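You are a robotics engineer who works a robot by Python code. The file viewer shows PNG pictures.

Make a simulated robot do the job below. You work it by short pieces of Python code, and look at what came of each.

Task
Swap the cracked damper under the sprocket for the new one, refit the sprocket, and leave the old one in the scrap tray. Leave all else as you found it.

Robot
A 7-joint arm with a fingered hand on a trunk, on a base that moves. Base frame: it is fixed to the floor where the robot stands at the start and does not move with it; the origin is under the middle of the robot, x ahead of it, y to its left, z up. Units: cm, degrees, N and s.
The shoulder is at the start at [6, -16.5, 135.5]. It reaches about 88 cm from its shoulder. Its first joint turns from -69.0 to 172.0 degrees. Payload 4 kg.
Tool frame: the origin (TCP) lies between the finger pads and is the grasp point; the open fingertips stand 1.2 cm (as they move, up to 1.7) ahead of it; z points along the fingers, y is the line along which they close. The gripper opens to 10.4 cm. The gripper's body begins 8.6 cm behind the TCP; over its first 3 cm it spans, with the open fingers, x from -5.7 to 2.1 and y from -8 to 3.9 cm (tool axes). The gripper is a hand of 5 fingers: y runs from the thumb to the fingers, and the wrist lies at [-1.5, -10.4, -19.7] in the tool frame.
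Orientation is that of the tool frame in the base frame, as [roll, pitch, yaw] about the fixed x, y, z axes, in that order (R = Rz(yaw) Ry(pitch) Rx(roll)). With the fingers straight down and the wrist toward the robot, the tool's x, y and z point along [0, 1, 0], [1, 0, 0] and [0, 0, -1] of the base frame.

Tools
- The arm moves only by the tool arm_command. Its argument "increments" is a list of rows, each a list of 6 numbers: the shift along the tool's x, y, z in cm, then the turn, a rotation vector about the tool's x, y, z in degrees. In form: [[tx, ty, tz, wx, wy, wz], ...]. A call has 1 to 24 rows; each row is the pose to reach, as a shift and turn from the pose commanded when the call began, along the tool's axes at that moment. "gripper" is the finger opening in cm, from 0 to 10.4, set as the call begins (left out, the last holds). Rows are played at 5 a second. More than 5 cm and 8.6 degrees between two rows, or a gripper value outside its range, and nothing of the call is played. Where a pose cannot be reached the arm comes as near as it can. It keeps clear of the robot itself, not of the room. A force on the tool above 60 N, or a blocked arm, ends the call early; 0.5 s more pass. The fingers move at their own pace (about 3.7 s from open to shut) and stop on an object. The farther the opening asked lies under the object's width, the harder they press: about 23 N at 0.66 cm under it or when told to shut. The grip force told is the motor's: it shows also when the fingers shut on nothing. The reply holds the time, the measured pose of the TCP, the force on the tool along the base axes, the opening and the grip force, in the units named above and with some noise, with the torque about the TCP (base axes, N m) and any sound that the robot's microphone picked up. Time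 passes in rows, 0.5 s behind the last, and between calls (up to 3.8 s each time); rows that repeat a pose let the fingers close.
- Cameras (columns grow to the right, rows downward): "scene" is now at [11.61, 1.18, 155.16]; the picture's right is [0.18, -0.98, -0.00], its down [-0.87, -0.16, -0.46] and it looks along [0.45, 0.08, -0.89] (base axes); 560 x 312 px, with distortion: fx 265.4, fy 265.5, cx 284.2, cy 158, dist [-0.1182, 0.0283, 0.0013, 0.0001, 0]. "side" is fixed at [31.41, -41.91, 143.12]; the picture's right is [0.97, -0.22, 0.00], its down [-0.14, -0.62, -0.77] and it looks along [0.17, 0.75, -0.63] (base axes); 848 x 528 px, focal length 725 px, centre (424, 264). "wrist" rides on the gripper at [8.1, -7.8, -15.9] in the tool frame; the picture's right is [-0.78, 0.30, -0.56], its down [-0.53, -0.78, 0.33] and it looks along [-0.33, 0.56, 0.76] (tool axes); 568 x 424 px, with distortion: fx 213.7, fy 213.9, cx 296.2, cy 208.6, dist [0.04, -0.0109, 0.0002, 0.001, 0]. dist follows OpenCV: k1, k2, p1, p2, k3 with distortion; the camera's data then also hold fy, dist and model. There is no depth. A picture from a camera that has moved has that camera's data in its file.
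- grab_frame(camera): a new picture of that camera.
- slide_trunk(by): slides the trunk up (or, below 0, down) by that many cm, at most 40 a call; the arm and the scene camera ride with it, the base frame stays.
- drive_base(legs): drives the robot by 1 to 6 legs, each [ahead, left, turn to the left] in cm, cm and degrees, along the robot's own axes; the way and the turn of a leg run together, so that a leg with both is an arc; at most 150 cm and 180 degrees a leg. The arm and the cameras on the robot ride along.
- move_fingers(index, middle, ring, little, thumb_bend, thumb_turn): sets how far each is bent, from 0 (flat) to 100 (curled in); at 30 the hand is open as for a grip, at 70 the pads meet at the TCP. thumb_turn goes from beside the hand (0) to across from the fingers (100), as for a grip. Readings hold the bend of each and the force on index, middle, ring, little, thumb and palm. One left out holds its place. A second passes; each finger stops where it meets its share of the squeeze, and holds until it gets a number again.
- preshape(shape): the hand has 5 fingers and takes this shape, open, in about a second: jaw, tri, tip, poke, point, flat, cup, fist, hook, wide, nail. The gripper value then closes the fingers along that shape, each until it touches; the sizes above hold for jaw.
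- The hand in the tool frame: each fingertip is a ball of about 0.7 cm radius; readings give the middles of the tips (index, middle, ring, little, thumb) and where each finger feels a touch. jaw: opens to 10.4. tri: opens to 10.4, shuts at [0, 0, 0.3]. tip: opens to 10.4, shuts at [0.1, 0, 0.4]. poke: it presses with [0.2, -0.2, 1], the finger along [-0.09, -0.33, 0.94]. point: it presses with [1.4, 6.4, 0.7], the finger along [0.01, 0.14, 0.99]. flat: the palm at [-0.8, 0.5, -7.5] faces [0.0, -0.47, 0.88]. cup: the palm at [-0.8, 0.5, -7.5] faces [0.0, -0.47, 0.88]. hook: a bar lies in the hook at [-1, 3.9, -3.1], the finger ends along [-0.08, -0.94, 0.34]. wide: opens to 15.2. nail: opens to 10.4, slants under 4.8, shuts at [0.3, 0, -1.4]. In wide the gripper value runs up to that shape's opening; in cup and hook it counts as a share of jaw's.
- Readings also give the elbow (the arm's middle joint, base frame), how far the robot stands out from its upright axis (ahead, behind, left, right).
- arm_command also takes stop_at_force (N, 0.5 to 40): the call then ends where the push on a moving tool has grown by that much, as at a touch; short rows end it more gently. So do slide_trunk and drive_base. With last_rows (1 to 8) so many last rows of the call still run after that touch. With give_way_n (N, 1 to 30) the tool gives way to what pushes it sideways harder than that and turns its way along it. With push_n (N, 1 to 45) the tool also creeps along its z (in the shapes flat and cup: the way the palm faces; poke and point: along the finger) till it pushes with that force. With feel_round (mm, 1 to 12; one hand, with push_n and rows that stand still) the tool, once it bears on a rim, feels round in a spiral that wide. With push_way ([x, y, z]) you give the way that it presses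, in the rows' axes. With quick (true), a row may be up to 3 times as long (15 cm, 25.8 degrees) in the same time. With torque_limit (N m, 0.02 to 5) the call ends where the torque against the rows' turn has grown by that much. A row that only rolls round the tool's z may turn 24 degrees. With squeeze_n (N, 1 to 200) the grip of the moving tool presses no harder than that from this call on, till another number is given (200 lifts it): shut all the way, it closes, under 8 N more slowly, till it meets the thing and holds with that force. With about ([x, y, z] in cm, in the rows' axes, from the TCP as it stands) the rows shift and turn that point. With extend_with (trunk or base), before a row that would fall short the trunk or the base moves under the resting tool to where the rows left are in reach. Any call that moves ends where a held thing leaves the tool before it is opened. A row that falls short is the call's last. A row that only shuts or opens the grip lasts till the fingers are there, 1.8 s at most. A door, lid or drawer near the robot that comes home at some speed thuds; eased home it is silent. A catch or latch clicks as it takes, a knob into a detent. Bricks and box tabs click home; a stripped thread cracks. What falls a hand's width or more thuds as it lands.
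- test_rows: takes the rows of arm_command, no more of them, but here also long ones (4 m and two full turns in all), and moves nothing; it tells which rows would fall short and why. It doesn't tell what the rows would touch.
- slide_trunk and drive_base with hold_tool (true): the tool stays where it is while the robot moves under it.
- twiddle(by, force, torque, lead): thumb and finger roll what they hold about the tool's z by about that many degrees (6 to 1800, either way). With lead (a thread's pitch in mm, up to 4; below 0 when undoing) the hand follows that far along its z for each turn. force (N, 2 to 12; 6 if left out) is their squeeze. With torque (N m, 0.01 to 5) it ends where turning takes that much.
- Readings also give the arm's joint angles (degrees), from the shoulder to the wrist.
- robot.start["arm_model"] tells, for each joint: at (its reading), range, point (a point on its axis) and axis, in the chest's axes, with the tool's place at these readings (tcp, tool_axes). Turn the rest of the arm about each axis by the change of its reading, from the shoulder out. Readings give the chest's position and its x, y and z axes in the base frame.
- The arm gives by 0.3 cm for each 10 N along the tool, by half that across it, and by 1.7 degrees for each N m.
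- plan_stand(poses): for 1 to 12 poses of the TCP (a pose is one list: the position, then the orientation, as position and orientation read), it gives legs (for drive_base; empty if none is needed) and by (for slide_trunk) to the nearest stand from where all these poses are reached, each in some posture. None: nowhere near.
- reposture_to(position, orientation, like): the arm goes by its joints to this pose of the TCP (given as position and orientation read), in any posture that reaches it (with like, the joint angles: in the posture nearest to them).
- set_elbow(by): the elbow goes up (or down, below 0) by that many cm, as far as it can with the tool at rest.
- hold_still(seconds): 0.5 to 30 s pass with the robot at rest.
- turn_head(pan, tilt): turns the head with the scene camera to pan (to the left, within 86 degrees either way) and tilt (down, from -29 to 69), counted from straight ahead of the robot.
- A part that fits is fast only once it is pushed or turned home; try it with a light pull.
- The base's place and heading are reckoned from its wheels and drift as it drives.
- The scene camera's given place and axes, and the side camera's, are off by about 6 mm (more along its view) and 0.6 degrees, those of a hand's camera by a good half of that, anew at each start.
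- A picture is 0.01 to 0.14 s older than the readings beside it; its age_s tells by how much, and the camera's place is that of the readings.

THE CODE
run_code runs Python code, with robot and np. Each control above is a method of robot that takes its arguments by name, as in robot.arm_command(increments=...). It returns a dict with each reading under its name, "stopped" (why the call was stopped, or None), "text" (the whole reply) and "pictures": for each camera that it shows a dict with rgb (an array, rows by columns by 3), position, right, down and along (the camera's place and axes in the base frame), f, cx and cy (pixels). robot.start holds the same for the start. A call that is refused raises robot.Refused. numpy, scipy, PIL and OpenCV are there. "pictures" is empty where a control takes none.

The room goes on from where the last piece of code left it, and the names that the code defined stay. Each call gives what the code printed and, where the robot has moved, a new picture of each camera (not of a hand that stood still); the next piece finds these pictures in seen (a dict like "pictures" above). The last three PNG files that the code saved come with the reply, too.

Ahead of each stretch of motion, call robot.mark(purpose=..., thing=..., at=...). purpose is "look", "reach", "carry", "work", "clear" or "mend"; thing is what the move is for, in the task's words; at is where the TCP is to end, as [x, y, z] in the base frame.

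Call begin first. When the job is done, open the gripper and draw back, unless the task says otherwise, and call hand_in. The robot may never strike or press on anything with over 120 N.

Request:
begin()

```text
The code runs in /workdir/runs/start0.
time: 0.0
position: [22.52, 21.67, 98.04]
orientation: [-180.0, 0.1, 90.0]
ft_force: [0.4, 0.6, 0.6]
ft_torque: [0.04, -0.04, 0.02]
finger_gap: 10.37
finger_force: 0.1
shape: jaw
bend: [30.0, 30.0, 30.0, 30.0, 30.0, 97.0]
finger forces: [0.0, 0.0, 0.0, 0.0, 0.0, 0.0]
fingertips: [[0.67, 5.87, 0.28], [-1.09, 5.88, 0.39], [-2.79, 5.92, 0.02], [-4.22, 5.64, -1.87], [0.11, -5.87, 0.22]]
joint angles: [6.3, -11.0, -82.8, 110.0, -34.8, -112.5, 66.8]
elbow: [10.22, -8.02, 102.47]
trunk travel left (down, up): [-85.0, 6.0]
robot x, y, heading: [0.17, 0.33, -0.0]
stands out: [30.2, 24.0, 25.0, 24.0]
chest position: [0.1, -0.07, 135.49]
chest axes: [[1.0, 0.0, -0.0006], [0.0, 1.0, 0.0], [0.0006, 0.0, 1.0]]
head pan, tilt: [10.3, 62.7]
at 0 s; pictures: scene, wrist, side
```

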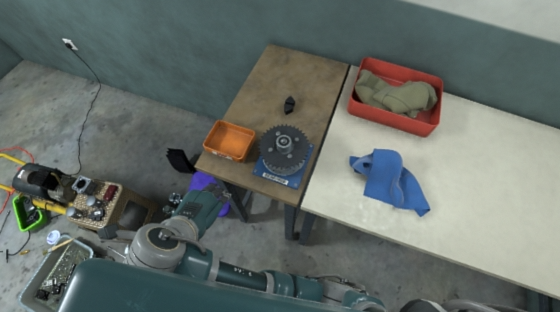

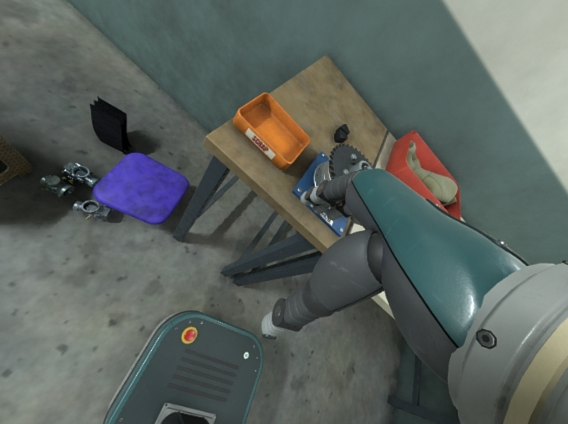

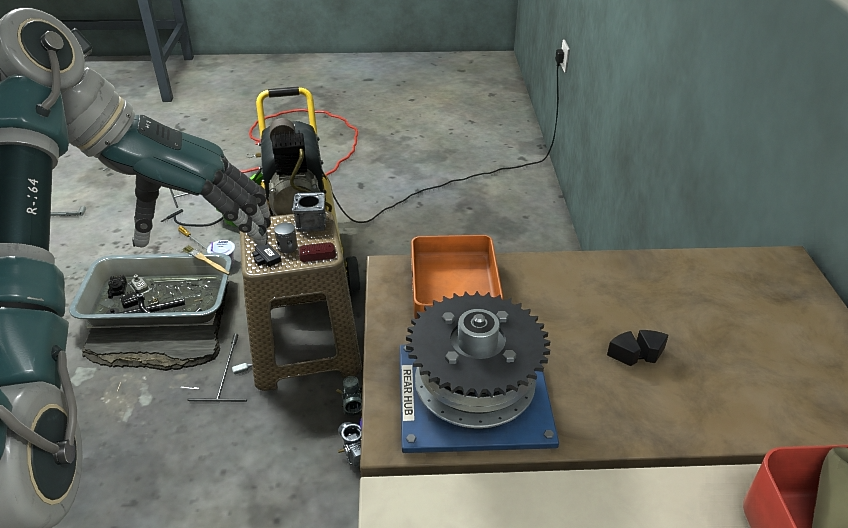

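```python
import cv2, json
from PIL import Image
S=robot.start
print({k:v for k,v in S.items() if k not in('pictures',)})
for k,p in S['pictures'].items():
    print(k,{a:b for a,b in p.items() if a!='rgb'})
def crop(p,box,s,name):
    im=Image.fromarray(np.asarray(p['rgb']).astype(np.uint8)).crop(box)
    im=im.resize((int(im.width*s),int(im.height*s)),Image.BICUBIC); im.save(name)
crop(S['pictures']['side'],(380,220,700,470),4,'a.png')
crop(S['pictures']['scene'],(190,80,340,210),8,'b.png')
crop(S['pictures']['wrist'],(220,80,400,250),6,'c.png')
```

```text
{'stopped': None, 'text': 'time: 0.0\nposition: [22.52, 21.67, 98.04]\norientation: [-180.0, 0.1, 90.0]\nft_force: [0.4, 0.6, 0.6]\nft_torque: [0.04, -0.04, 0.02]\nfinger_gap: 10.37\nfinger_force: 0.1\nshape: jaw\nbend: [30.0, 30.0, 30.0, 30.0, 30.0, 97.0]\nfinger forces: [0.0, 0.0, 0.0, 0.0, 0.0, 0.0]\nfingertips: [[0.67, 5.87, 0.28], [-1.09, 5.88, 0.39], [-2.79, 5.92, 0.02], [-4.22, 5.64, -1.87], [0.11, -5.87, 0.22]]\njoint angles: [6.3, -11.0, -82.8, 110.0, -34.8, -112.5, 66.8]\nelbow: [10.22, -8.02, 102.47]\ntrunk travel left (down, up): [-85.0, 6.0]\nrobot x, y, heading: [0.17, 0.33, -0.0]\nstands out: [30.2, 24.0, 25.0, 24.0]\nchest position: [0.1, -0.07, 135.49]\nchest axes: [[1.0, 0.0, -0.0006], [0.0, 1.0, 0.0], [0.0006, 0.0, 1.0]]\nhead pan, tilt: [10.3, 62.7]', 'time': 0.0, 'position': [22.52, 21.67, 98.04], 'orientation': [-180.0, 0.1, 90.0], 'ft_force': [0.4, 0.6, 0.6], 'ft_torque': [0.04, -0.04, 0.02], 'finger_gap': 10.37, 'finger_force': 0.1, 'shape': 'jaw', 'bend': [30.0, 30.0, 30.0, 30.0, 30.0, 97.0], 'finger forces': [0.0, 0.0, 0.0, 0.0, 0.0, 0.0], 'fingertips': [[0.67, 5.87, 0.28], [-1.09, 5.88, 0.39], [-2.79, 5.92, 0.02], [-4.22, 5.64, -1.87], [0.11, -5.87, 0.22]], 'joint angles': [6.3, -11.0, -82.8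, 110.0, -34.8, -112.5, 66.8], 'elbow': [10.22, -8.02, 102.47], 'trunk travel left (down, up)': [-85.0, 6.0], 'robot x, y, heading': [0.17, 0.33, -0.0], 'stands out': [30.2, 24.0, 25.0, 24.0], 'chest position': [0.1, -0.07, 135.49], 'chest axes': [[1.0, 0.0, -0.0006], [0.0, 1.0, 0.0], [0.0006, 0.0, 1.0]], 'head pan, tilt': [10.3, 62.7], 'arm_model': {'at': [6.27, -10.98, -82.8, 110.04, -34.81, -112.46, 66.76], 'range': [[-66.0, 170.0], [-23.0, 147.0], [-147.0, 147.0], [2.0, 144.0], [-164.0, 164.0], [-115.0, 115.0], [-172.0, 172.0]], 'point': [[5.92, -9.5, -0.01], [5.92, -16.5, -0.01], [7.02, -14.55, -9.96], [9.79, -8.07, -32.78], [10.68, 1.65, -29.11], [12.0, 20.14, -17.72], [15.31, 20.14, -22.11]], 'axis': [[0.0, -1.0, 0.0], [-0.994, 0.0, -0.1098], [0.1078, 0.1904, -0.9758], [0.9887, -0.123, 0.0852], [0.0605, 0.8497, 0.5237], [0.7337, -0.3936, 0.5538], [0.6023, -0.0006, -0.7983]], 'slides': [False, False, False, False, False, False, False], 'tcp': [22.46, 21.63, -37.44], 'tool_axes': [[-0.0005, 1.0, -0.0011], [1.0, 0.0005, 0.0006], [0.0006, -0.0011, -1.0]]}}
scene {'position': array([ 11.61,   1.18, 155.16]), 'right': array([ 1.786e-01, -9.839e-01, -1.000e-04]), 'down': array([-0.8744, -0.1587, -0.4585]), 'along': array([ 0.4511,  0.082 , -0.8887]), 'f': 265.4, 'cx': 284.2, 'cy': 158.0, 'fy': 265.5, 'dist': array([-1.182e-01,  2.830e-02,  1.300e-03,  1.000e-04,  0.000e+00]), 'model': 'radial', 'age_s': 0.041}
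wrist {'position': array([ 14.78,  29.7 , 114.15]), 'right': array([ 0.2964, -0.7753,  0.5577]), 'down': array([-0.7771, -0.5353, -0.3311]), 'along': array([ 0.5553, -0.3353, -0.7611]), 'f': 213.7, 'cx': 296.2, 'cy': 208.6, 'fy': 213.9, 'dist': array([ 0.04  , -0.0109,  0.0002,  0.001 ,  0.    ]), 'model': 'radial', 'age_s': 0.034}
side {'position': array([ 31.41, -41.91, 143.12]), 'right': array([ 0.9748, -0.2232,  0.    ]), 'down': array([-0.1413, -0.6172, -0.774 ]), 'along': array([ 0.1727,  0.7545, -0.6332]), 'f': 725.3, 'cx': 424.0, 'cy': 264.0, 'age_s': 0.087}
at 0 s; pictures: a.png, b.png, c.png
```

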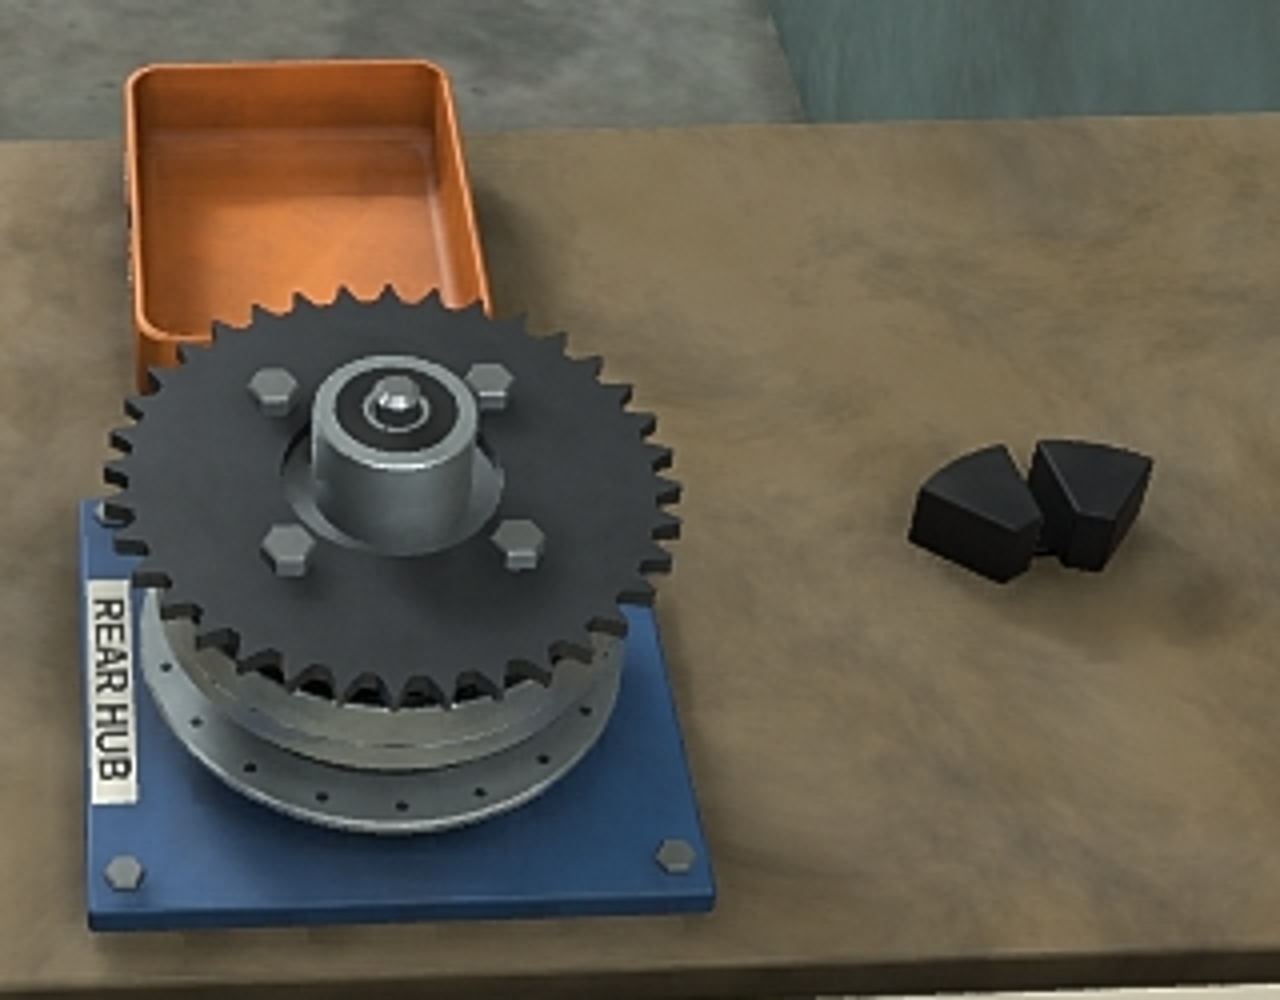

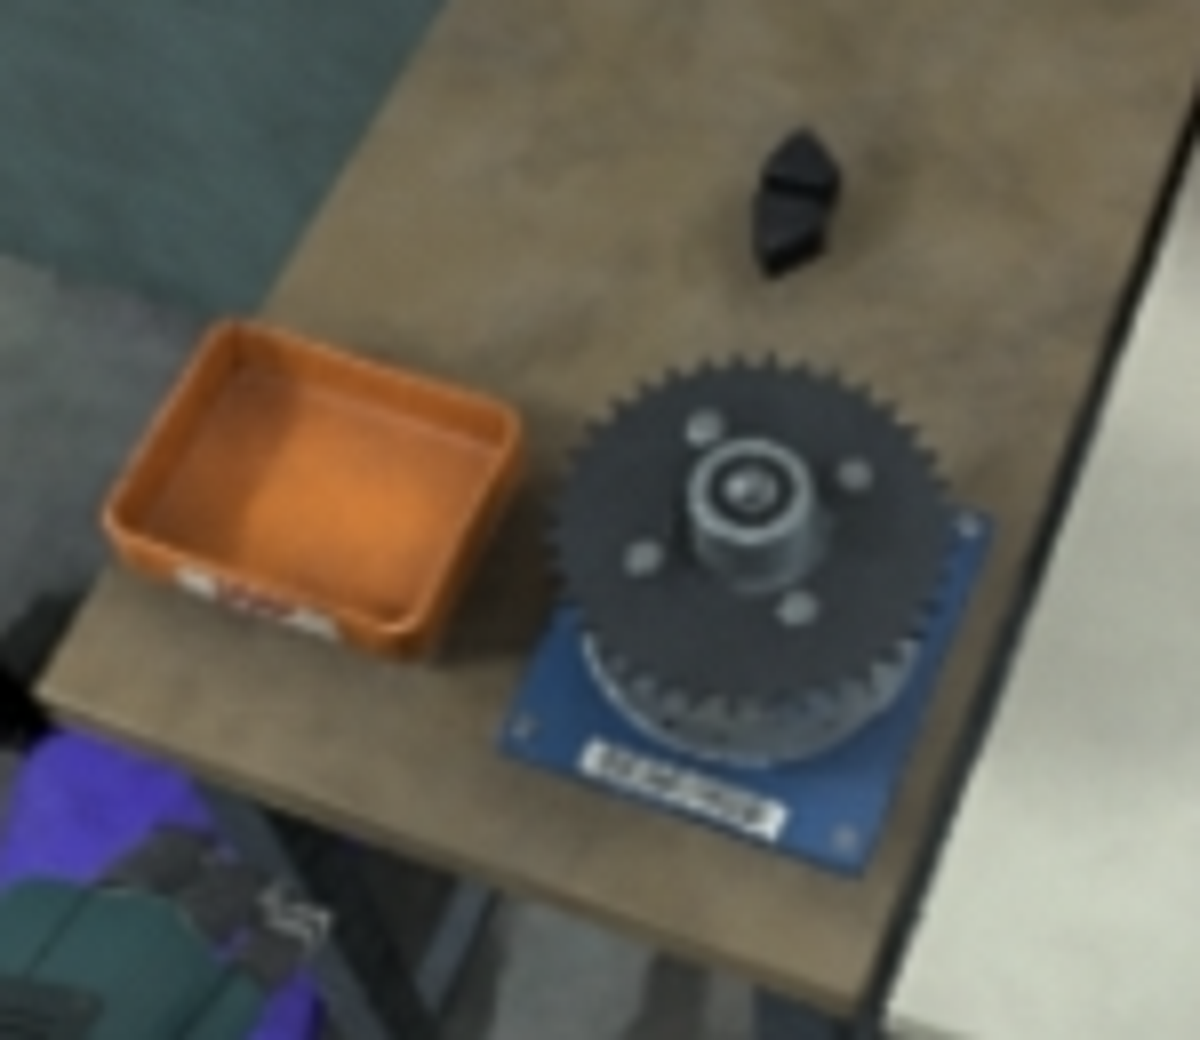

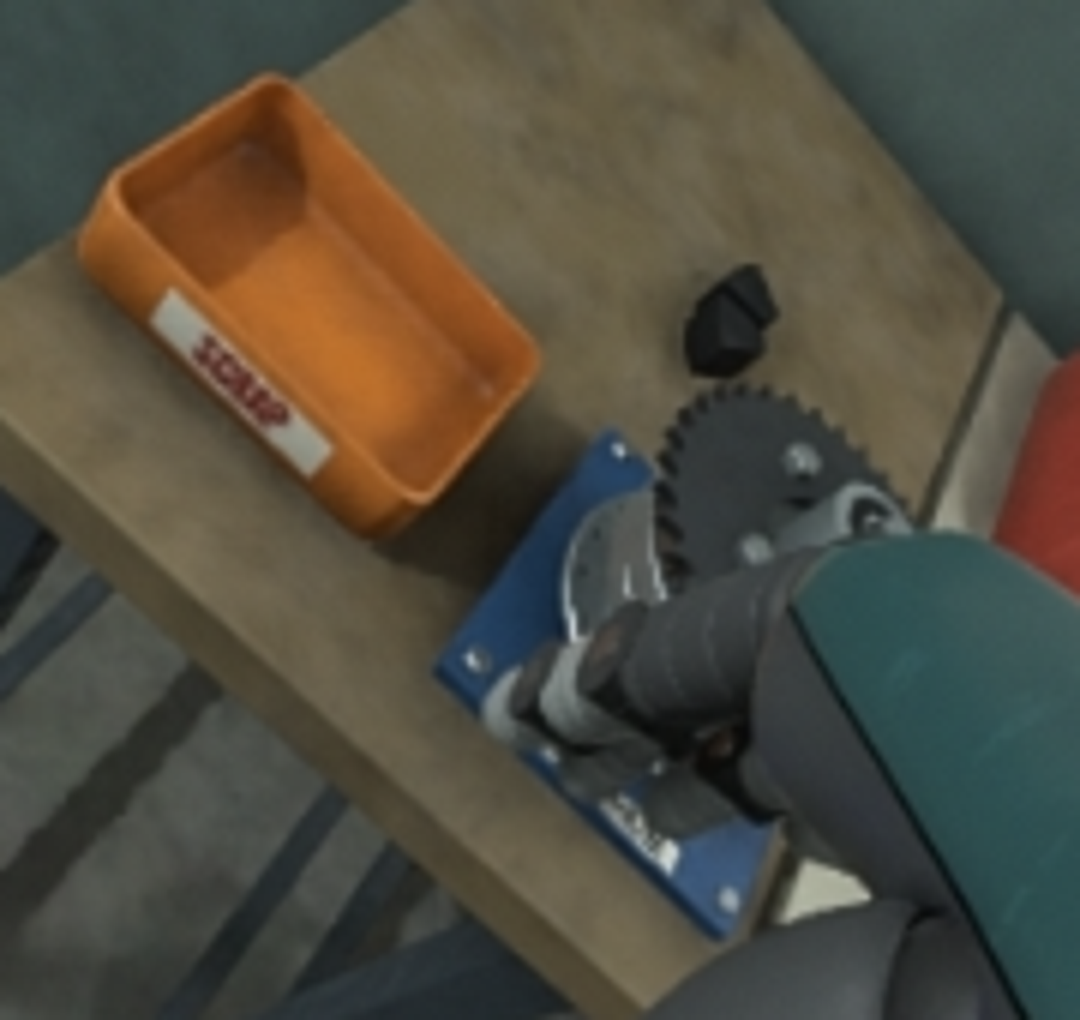

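```python
from scipy.spatial.transform import Rotation as Rot
from scipy.optimize import least_squares
def K(p): return np.array([[p['f'],0,p['cx']],[0,p.get('fy',p['f']),p['cy']],[0,0,1.]])
def Rc(p): return np.array([p['right'],p['down'],p['along']],float)
def ray(p,uv):
    d=np.array(p.get('dist',np.zeros(5)),float)
    x=cv2.undistortPointsIter(np.array([[uv]],float),K(p),d,None,None,(3,100,1e-9))[0,0]
    v=Rc(p).T@np.array([x[0],x[1],1]); return np.array(p['position'],float),v/np.linalg.norm(v)
def proj(p,X):
    X=np.atleast_2d(np.array(X,float)); c=(X-np.array(p['position']))@Rc(p).T
    d=np.array(p.get('dist',np.zeros(5)),float)
    u,_=cv2.projectPoints(c,np.zeros(3),np.zeros(3),K(p),d); return u[:,0,:]
def onz(p,uv,z):
    o,v=ray(p,uv); return o+v*(z-o[2])/v[2]
def tri(obs):
    A=np.zeros((3,3));b=np.zeros(3)
    for p,uv in obs:
        o,v=ray(p,uv);M=np.eye(3)-np.outer(v,v);A+=M;b+=M@o
    X=np.linalg.solve(A,b)
    return X,[np.round(proj(p,X)[0]-np.array(uv),1) for p,uv in obs]
def avg(cam,n=6):
    ims=[]
    for i in range(n):
        r=robot.grab_frame(camera=cam); p=r['pictures'][cam]; ims.append(np.asarray(p['rgb'],float))
    p=dict(p); p['rgb']=np.mean(ims,0); return p
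def crop(p,box,s,name,gamma=1.0,pts=None,grid=0):
    a=np.asarray(p['rgb'],float)[box[1]:box[3],box[0]:box[2]]
    a=255*(np.clip(a,0,255)/255)**gamma
    a=cv2.resize(a,None,fx=s,fy=s,interpolation=cv2.INTER_CUBIC)
    a=np.ascontiguousarray(np.clip(a,0,255).astype(np.uint8))
    if grid:
        for u in range((box[0]//grid+1)*grid,box[2],grid):
            x=int((u-box[0]+.5)*s); cv2.line(a,(x,0),(x,10),(255,255,0),1); cv2.putText(a,str(u),(x-12,22),0,.4,(255,255,0),1)
        for v in range((box[1]//grid+1)*grid,box[3],grid):
            y=int((v-box[1]+.5)*s); cv2.line(a,(0,y),(10,y),(255,255,0),1); cv2.putText(a,str(v),(12,y+4),0,.4,(255,255,0),1)
    if pts is not None:
        for q in pts:
            cv2.circle(a,(int(round((q[0]-box[0]+.5)*s)),int(round((q[1]-box[1]+.5)*s))),2,(255,0,0),-1)
    Image.fromarray(a).save(name)
def un(box,s,xy): return (box[0]+xy[0]/s-.5, box[1]+xy[1]/s-.5)
P0={c:avg(c) for c in('side','scene','wrist')}
sd,sc,wr=P0['side'],P0['scene'],P0['wrist']
A=lambda *xy:un((380,220),4,xy);B=lambda *xy:un((190,80),8,xy);C=lambda *xy:un((220,80),6,xy)
np.set_printoptions(precision=2,suppress=True)
feats={'axle':[(sd,A(397,390)),(sc,B(750,487)),(wr,C(872,513))],
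'boltNR':[(sd,A(124,872)),(sc,B(846,838)),(wr,C(728,897))],
'boltFR':[(sd,A(676,855)),(sc,B(968,524))],
'boltNL':[(sd,A(110,512)),(sc,B(523,725)),(wr,C(478,659))],
'sb1':[(sd,A(288,543)),(sc,B(797,607))],
'sb2':[(sd,A(520,537)),(sc,B(854,472))],
'sb3':[(sd,A(490,380)),(sc,B(705,428)),(wr,C(803,460))],
'sb4':[(sd,A(273,384)),(sc,B(643,556)),(wr,C(756,548))],
'tblNL':[(sd,(367.5,256)),(sc,B(33,688)),(wr,(205,137))],
'tblNR':[(sd,(360,469)),(sc,B(857,1003))],
'tblFL':[(sd,(804,247)),(sc,(269,43)),(wr,(326,55))],
'trayFL':[(sd,A(440,65)),(sc,B(228,325)),(wr,C(275,76))],
'trayNL':[(sd,A(135,70)),(sc,B(108,520)),(wr,C(112,183))],
'trayNR':[(sd,A(145,330)),(sc,B(410,630)),(wr,C(420,500))],
}
for k,o in feats.items(): print(k,*tri(o))
crop(sd,(595,315,685,380),14,'a.png',0.5,grid=10)
crop(sd,(395,280,565,460),7,'b.png',0.7,grid=10)
crop(sc,(270,85,310,125),24,'c.png',0.5,grid=10)
```

```text
axle [49.04  8.94 92.13] [array([2.7, 2. ]), array([-2.5, -0.6]), array([1.6, 2.2])]
boltNR [40.57  3.47 82.09] [array([1.8, 1.2]), array([-1.1,  0.3]), array([0.9, 0.4])]
boltFR [54.23  0.5  82.86] [array([ 0.6, -0.5]), array([0. , 0.3])]
boltNL [42.89 16.23 81.96] [array([1.6, 0.8]), array([-1.1,  0.5]), array([1. , 0.2])]
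sb1 [45.19  5.91 90.9 ] [array([ 0.5, -0.4]), array([0. , 0.2])]
sb2 [50.85  4.83 90.91] [array([ 0.6, -0.6]), array([0. , 0.3])]
sb3 [52.16 10.86 90.13] [array([1.6, 1.5]), array([-1.3,  0.3]), array([1.1, 0.2])]
sb4 [46.52 11.96 90.21] [array([1.8, 1.1]), array([-1.3,  0.2]), array([1.1, 0.6])]
tblNL [41.42 36.1  80.31] [array([1.2, 1.2]), array([-1.1,  1.1]), array([ 1.7, -1.1])]
tblNR [34.84  1.76 81.11] [array([ 0.2, -0.2]), array([0. , 0.1])]
tblFL [101.98  24.65  80.03] [array([2.2, 1.2]), array([-1.2,  0.7]), array([ 1. , -0.2])]
trayFL [57.65 32.32 83.79] [array([1.1, 1.6]), array([-1.6,  0.1]), array([1.6, 0.6])]
trayNL [47.54 34.01 84.21] [array([1.7, 0.6]), array([-1.6,  0.4]), array([1.7, 1.1])]
trayNR [45.01 21.07 84.25] [array([1.6, 1.7]), array([-1.7,  0.3]), array([1.5, 0.5])]
at 0 s; pictures: a.png, b.png, c.png
```

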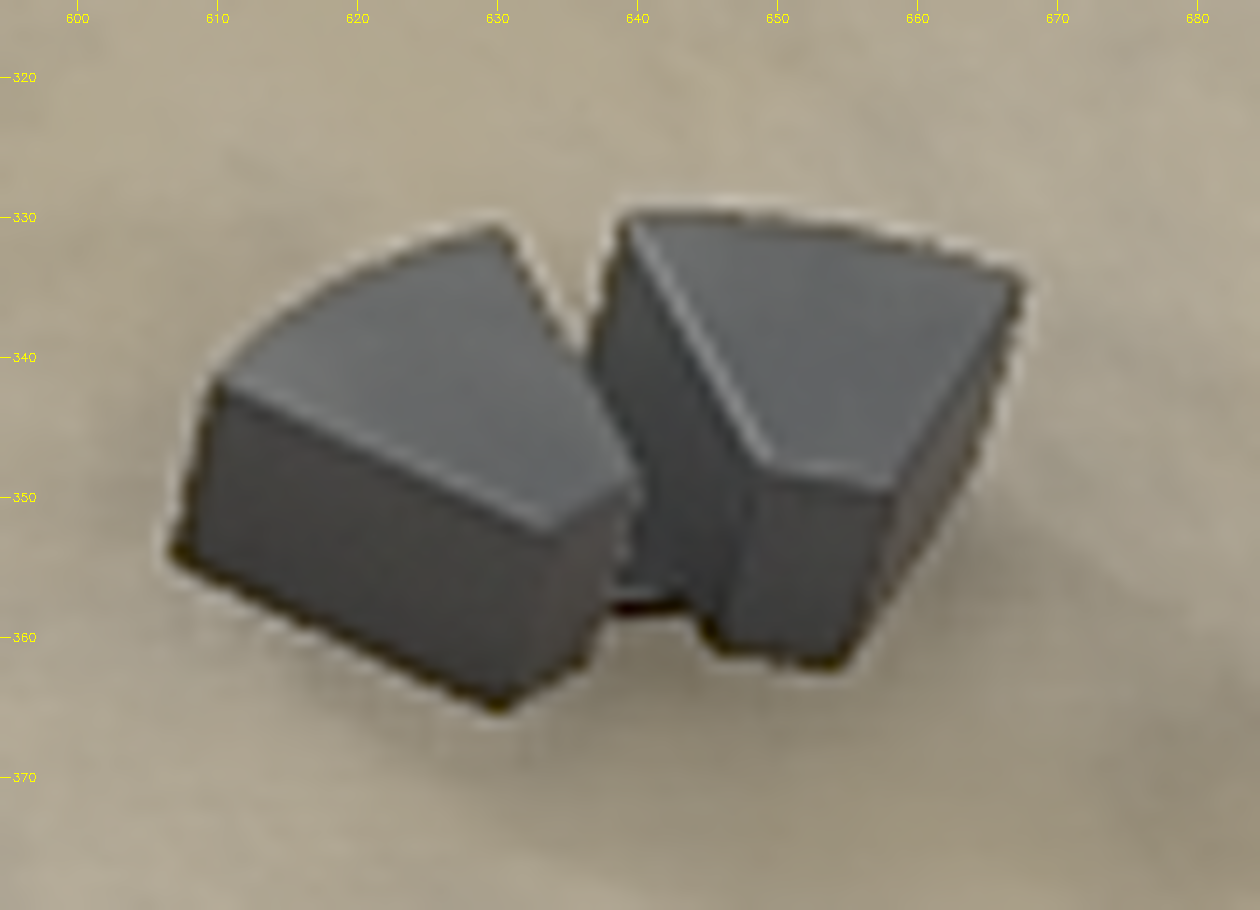

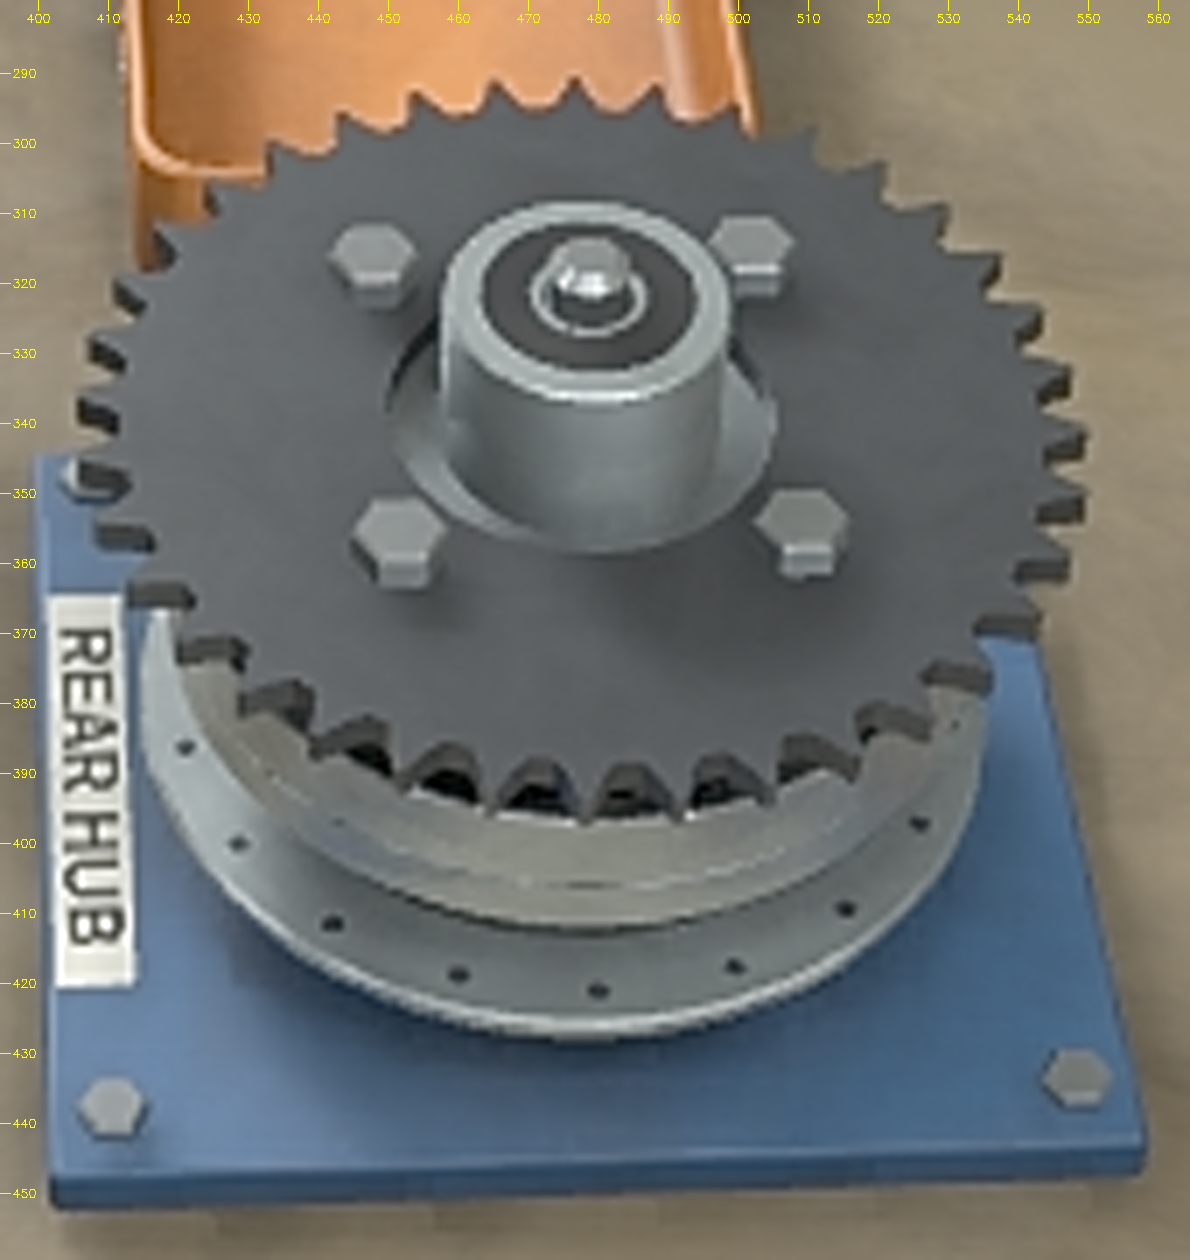

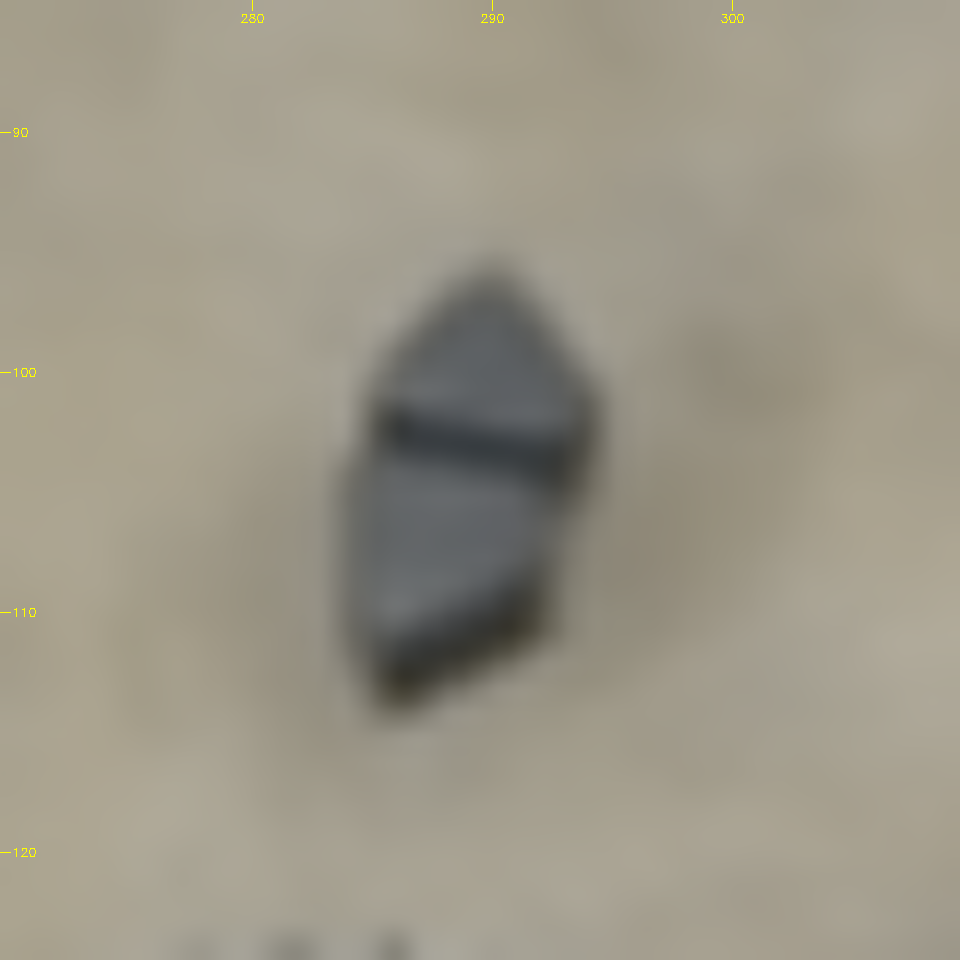

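```python
D=lambda *xy:un((595,315),14,xy)
top=[D(217,380),D(503,230),D(635,482),D(548,530),D(628,214),D(1022,275),D(888,492),D(765,468)]
bot=[D(172,553),D(503,708),D(585,660),D(722,652),D(843,667)]
for u in bot: print('bot',onz(sd,u,80.2))
for z in (82.2,82.4):
    print(z,[onz(sd,u,z)[:2] for u in top])
for u in [(349,160),(375,149),(402,152),(430,210),(365,195),(300,207),(352,66)]: print(u,onz(sc,u,80.2))
for u in [(347,112),(427,137)]: print('red',onz(sc,u,80.2))
E=lambda *xy:un((395,280),7,xy)
for z in (91.5,92): print('boss',[onz(sd,E(*u),z) for u in[(443,300),(733,300),(588,201),(590,402)]])
print('spr',[onz(sd,E(*u),89.6) for u in[(78,430),(1085,460),(576,77),(587,808)]])
crop(sd,(110,150,290,270),7,'a.png',0.7,grid=10)
crop(wr,(240,160,400,350),6,'b.png',0.7,grid=10)
import inspect
print([m for m in dir(robot) if not m.startswith('_')])
```

```text
bot [65.99 11.73 80.2 ]
bot [67.96  9.46 80.2 ]
bot [68.87  9.81 80.2 ]
bot [70.03  9.63 80.2 ]
bot [70.94  9.25 80.2 ]
82.2 [array([66.08, 11.79]), array([69.2 , 12.91]), array([68.97,  9.92]), array([68.02,  9.57]), array([70.32, 12.85]), array([73.25, 11.42]), array([70.96,  9.34]), array([70.09,  9.83])]
82.4 [array([65.97, 11.61]), array([69.08, 12.73]), array([68.85,  9.75]), array([67.9,  9.4]), array([70.2 , 12.67]), array([73.11, 11.25]), array([70.83,  9.18]), array([69.97,  9.66])]
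(349, 160) [ 52.65 -12.36  80.2 ]
(375, 149) [ 58.26 -20.62  80.2 ]
(402, 152) [ 58.8  -29.67  80.2 ]
(430, 210) [ 40.27 -37.96  80.2 ]
(365, 195) [ 41.71 -17.99  80.2 ]
(300, 207) [34.69  0.7  80.2 ]
(352, 66) [ 95.04 -11.09  80.2 ]
red [ 71.61 -10.46  80.2 ]
red [ 66.46 -38.75  80.2 ]
boss [array([46.75,  9.63, 91.5 ]), array([50.89,  8.69, 91.5 ]), array([49.42, 11.21, 91.5 ]), array([48.26,  7.14, 91.5 ])]
boss [array([46.61,  9.13, 92.  ]), array([50.7,  8.2, 92. ]), array([49.24, 10.69, 92.  ]), array([48.1 ,  6.66, 92.  ])]
spr [array([41.36, 10.07, 89.6 ]), array([55.61,  6.18, 89.6 ]), array([50.71, 16.  , 89.6 ]), array([46.66,  1.46, 89.6 ])]
['Refused', 'start']
at 0 s; pictures: a.png, b.png
```

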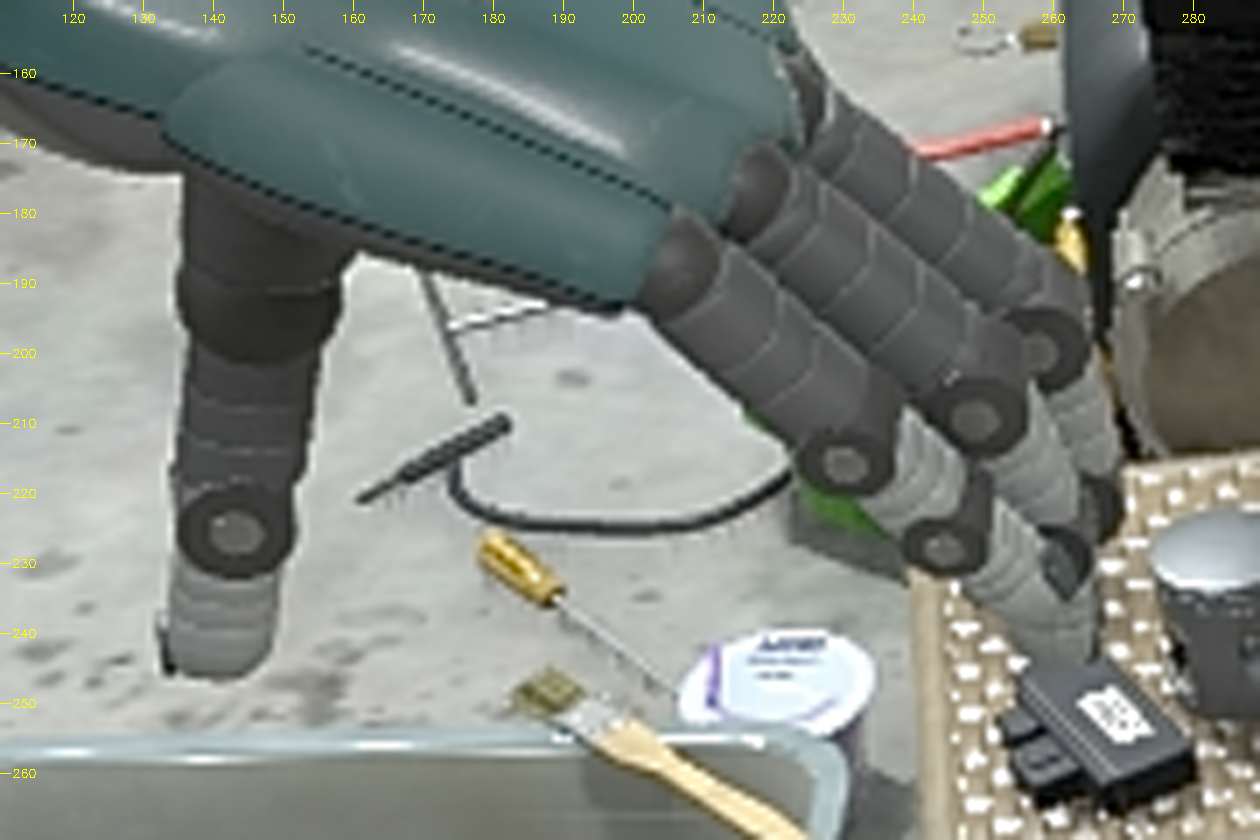

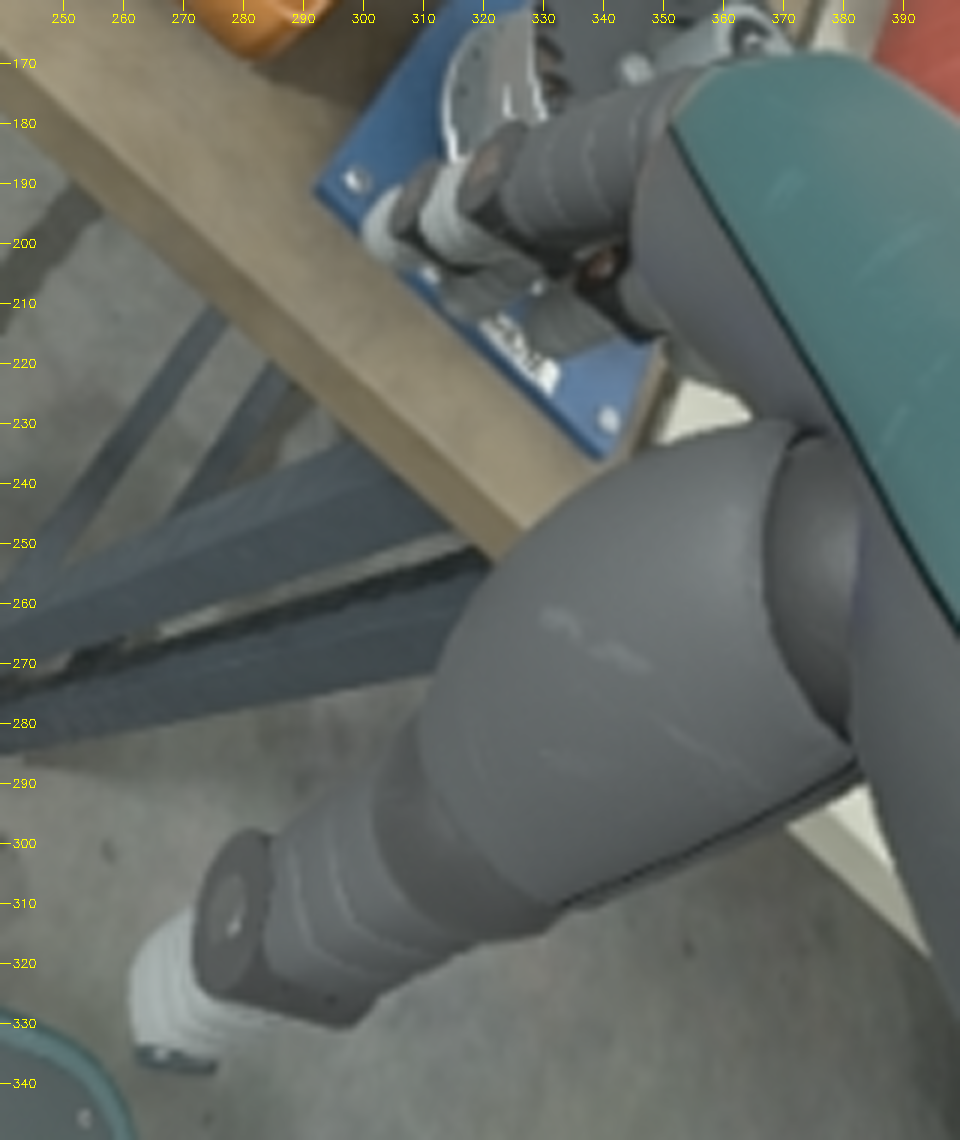

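```python
from scipy.spatial.transform import Slerp
def RM(o): return Rot.from_euler('xyz',o,degrees=True).as_matrix()
def Ryaw(y): return RM([180,0,y])
ST={'p':np.array(S['position']),'R':RM(S['orientation']),'last':S}
LOG=[]
def tips(r): return np.array(r['position'])+np.array(r['fingertips'])@RM(r['orientation']).T
print(proj(sd,tips(S)),proj(wr,tips(S)),proj(sc,tips(S)))
def path(way,step=3.0,ang=7.0,ease=True):
    # way: list of (p,R); returns poses along a polyline from the commanded pose
    ps=[ST['p']]+[np.array(w[0],float) for w in way]; Rs=[ST['R']]+[w[1] for w in way]
    L=[max(np.linalg.norm(ps[i+1]-ps[i])/step,np.degrees(Rot.from_matrix(Rs[i].T@Rs[i+1]).magnitude())/ang,1e-6) for i in range(len(way))]
    c=np.r_[0,np.cumsum(L)]; n=max(1,int(np.ceil(c[-1])))
    if ease and n>=2:
        w=np.r_[.5,np.ones(n-1),.5]; t=np.cumsum(w)/w.sum()*c[-1]
    else: t=np.arange(1,n+1)/n*c[-1]
    t=np.minimum(t,c[-1]); sl=Slerp(c,Rot.from_matrix(Rs)); P=np.array(ps)
    return [(np.array([np.interp(x,c,P[:,k]) for k in range(3)]),sl(x).as_matrix()) for x in t]
def rows(poses):
    return [[float(x) for x in np.r_[ST['R'].T@(p-ST['p']),Rot.from_matrix(ST['R'].T@R).as_rotvec(degrees=True)]] for p,R in poses]
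def show(r,full=False):
    if full: print(r['text']); return
    skip=('trunk travel','robot x','stands out','chest axes','head pan')
    print('\n'.join(l for l in r['text'].split('\n') if not l.startswith(skip))); print('stopped:',r['stopped'])
def play(poses,quiet=False,**kw):
    r=robot.arm_command(increments=rows(poses),**kw); ST['last']=r; LOG.append(r)
    if r['stopped'] or any(k in kw for k in('push_n','give_way_n')):
        ST['p']=np.array(r['position']); ST['R']=RM(r['orientation']) if 'give_way_n' in kw else poses[-1][1]
    else: ST['p'],ST['R']=np.array(poses[-1][0],float),poses[-1][1]
    if not quiet: show(r)
    return r
def stay(n): return [(ST['p'].copy(),ST['R'].copy())]*n
AM=S['arm_model']
def fk(q,chest=np.array([.1,-.07,135.49])):
    R=np.eye(3);t=np.zeros(3);pts=[]
    for i in range(7):
        a=np.array(AM['axis'][i]);a=a/np.linalg.norm(a);p=np.array(AM['point'][i]);pts.append(R@p+t+chest)
        Ri=Rot.from_rotvec(a*np.radians(q[i]-AM['at'][i])).as_matrix()
        t=t+R@(p-Ri@p);R=R@Ri
    return R@np.array(AM['tcp'])+t+chest,R@np.array(AM['tool_axes']).T,pts
def test(way):
    r=robot.test_rows(increments=rows([(np.array(p,float),R) for p,R in way])); print(r['text'])
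for yaw in(90,110,130):
    print(yaw);test([([48.7,8.9,99],Ryaw(yaw)),([48.7,8.9,91],Ryaw(yaw)),([48.7,8.9,101],Ryaw(yaw)),([66,22,101],Ryaw(yaw)),([70,23,85],Ryaw(yaw)),([70,11,82],Ryaw(yaw)),([64,-3,85],Ryaw(yaw)),([80,3,85],Ryaw(yaw))])
```

```text
[[260.51 225.04]
 [261.65 235.62]
 [262.43 242.45]
 [257.65 236.23]
 [144.36 242.87]] [[301.89 197.1 ]
 [313.79 206.39]
 [327.58 213.3 ]
 [349.14 216.95]
 [263.96 318.43]] [[206.74 194.08]
 [214.11 195.56]
 [220.86 196.17]
 [224.85 195.67]
 [193.06 245.74]]
90
would fall short: row 5, 6, 8 (row 5: joint 2 at its end (1 is at the shoulder); short by 12.8 cm and 0.0 degrees; the last pose is in reach with the trunk moved by -30.0 cm; with extend_with the robot looks for a place from which the rows are in reach)
fingertips at the last pose, as now bent (base frame): [[85.8, 3.6, 84.7], [85.9, 1.9, 84.6], [85.9, 0.2, 85.0], [85.7, -1.3, 86.9], [74.1, 3.0, 84.8]]
110
would fall short: row 5, 6, 8 (row 5: joint 2 at its end (1 is at the shoulder); short by 9.7 cm and 0.0 degrees; the last pose is in reach with the trunk moved by -30.0 cm; with extend_with the robot looks for a place from which the rows are in reach)
fingertips at the last pose, as now bent (base frame): [[85.2, 5.5, 84.7], [85.9, 4.0, 84.6], [86.5, 2.4, 85.0], [86.8, 0.9, 86.9], [74.5, 1.0, 84.8]]
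130
would fall short: row 5, 6, 8 (row 5: joint 2 at its end (1 is at the shoulder); short by 10.3 cm and 0.0 degrees; no clear posture reaches the last pose from here; it does with the base 10.0 cm ahead and 0.0 to the left and the trunk moved by -15.0; with extend_with the robot looks for a place from which the rows are in reach)
fingertips at the last pose, as now bent (base frame): [[84.1, 7.2, 84.7], [85.2, 5.9, 84.6], [86.3, 4.6, 85.0], [87.1, 3.4, 86.9], [75.5, -0.8, 84.8]]
at 0 s; pictures: scene, wrist, side
```

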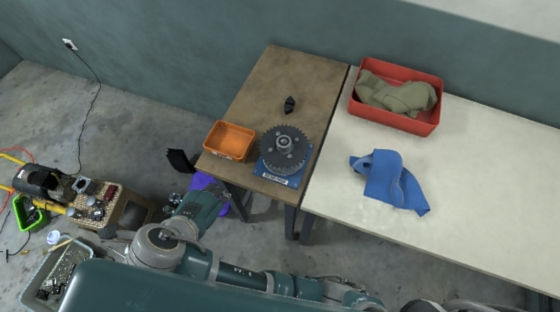

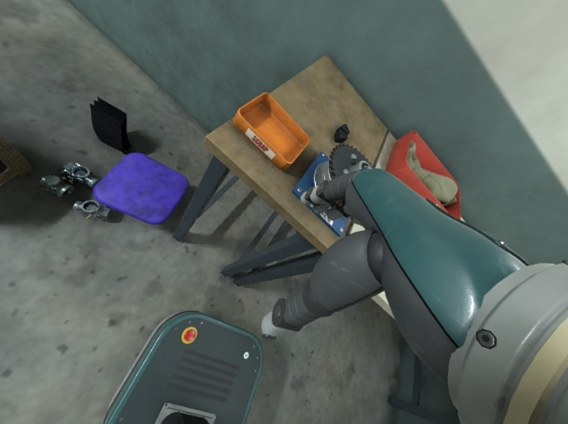

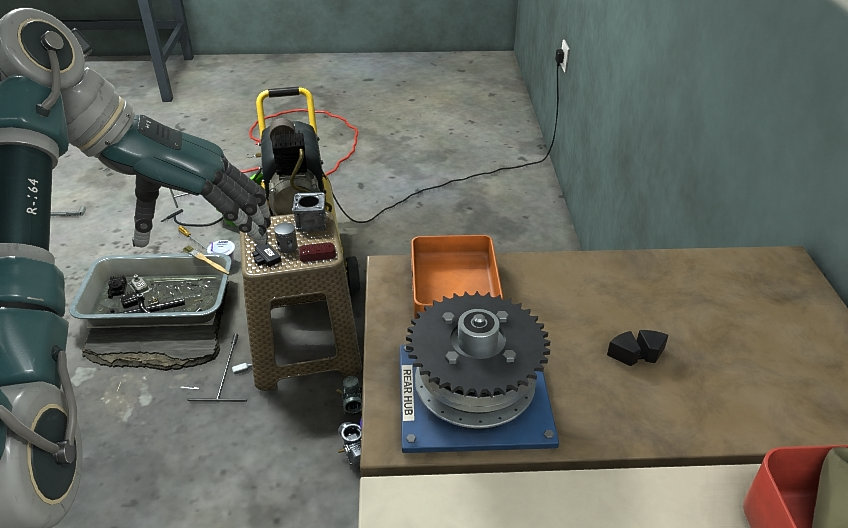

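```python
for z in(15,20,25,30,35): print(z,[onz(wr,u,z)[:2] for u in[(105,420),(150,335),(185,311),(240,325),(262,350),(248,420)]])
print('legs',[onz(wr,u,0)[:2] for u in[(178,239),(226,274),(238,284)]],[onz(sc,u,0)[:2] for u in[(245,222),(289,240),(304,244)]])
print('stool',[onz(wr,u,25)[:2] for u in[(95,195),(160,224),(188,183),(135,153)]])
print(tri([(wr,(188,183)),(sc,(229,198))]),tri([(wr,(160,224)),(sc,(224,216))]))
print('white',tri([(wr,(389,132)),(sc,(352,66))]))
for poses in ([[69.6,11,81.5,180,0,177]],[[69.6,11,81.5,180,0,-3]],[[69.6,11,81.5,180,0,177],[48.7,9,88,180,0,-100]],[[69.6,11,81.5,180,0,177],[48.7,9,88,180,0,-10]]):
    print(robot.plan_stand(poses=poses)['text'])
crop(sc,(170,130,440,312),5,'a.png',0.8,grid=20)
crop(wr,(80,130,460,424),3.5,'b.png',0.8,grid=20)
```

```text
15 [array([-13.38,  18.59]), array([ 7.93, 20.32]), array([17.85, 14.04]), array([20.33, -8.83]), array([ 15.04, -22.56]), array([ -6.38, -26.29])]
20 [array([-11.96,  19.15]), array([ 8.27, 20.79]), array([17.7 , 14.83]), array([20.05, -6.89]), array([ 15.02, -19.92]), array([ -5.32, -23.47])]
25 [array([-10.54,  19.71]), array([ 8.62, 21.26]), array([17.54, 15.62]), array([19.77, -4.95]), array([ 15.01, -17.29]), array([ -4.25, -20.65])]
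30 [array([-9.12, 20.27]), array([ 8.96, 21.74]), array([17.39, 16.41]), array([19.49, -3.  ]), array([ 15.  , -14.65]), array([ -3.18, -17.82])]
35 [array([-7.7 , 20.83]), array([ 9.31, 22.21]), array([17.23, 17.2 ]), array([19.21, -1.06]), array([ 14.99, -12.02]), array([ -2.11, -15.  ])]
legs [array([43.88, 31.14]), array([39.13,  2.93]), array([37.33, -5.04])] [array([44.49, 30.66]), array([38.91,  3.36]), array([38.19, -5.44])]
stool [array([38.32, 58.95]), array([39.39, 38.71]), array([59.16, 40.16]), array([58.46, 60.44])]
(array([46.72, 34.94, 44.22]), [array([ 3.7, 11.7]), array([-5.3, -6.7])]) (array([42.25, 39.75, 14.99]), [array([ 0.1, -0.2]), array([0. , 0.2])])
white (array([ 95.87, -11.03,  79.69]), [array([-0. ,  0.6]), array([-0.3, -0.5])])
legs: [[15.0, 22.5, 0.0]]
by: -20.0
legs: [[15.0, 22.5, 0.0]]
by: -20.0
legs: [[15.0, 22.5, 0.0]]
by: -20.0
legs: [[15.0, 22.5, 0.0]]
by: -20.0
at 0 s; pictures: scene, wrist, side, a.png, b.png
```

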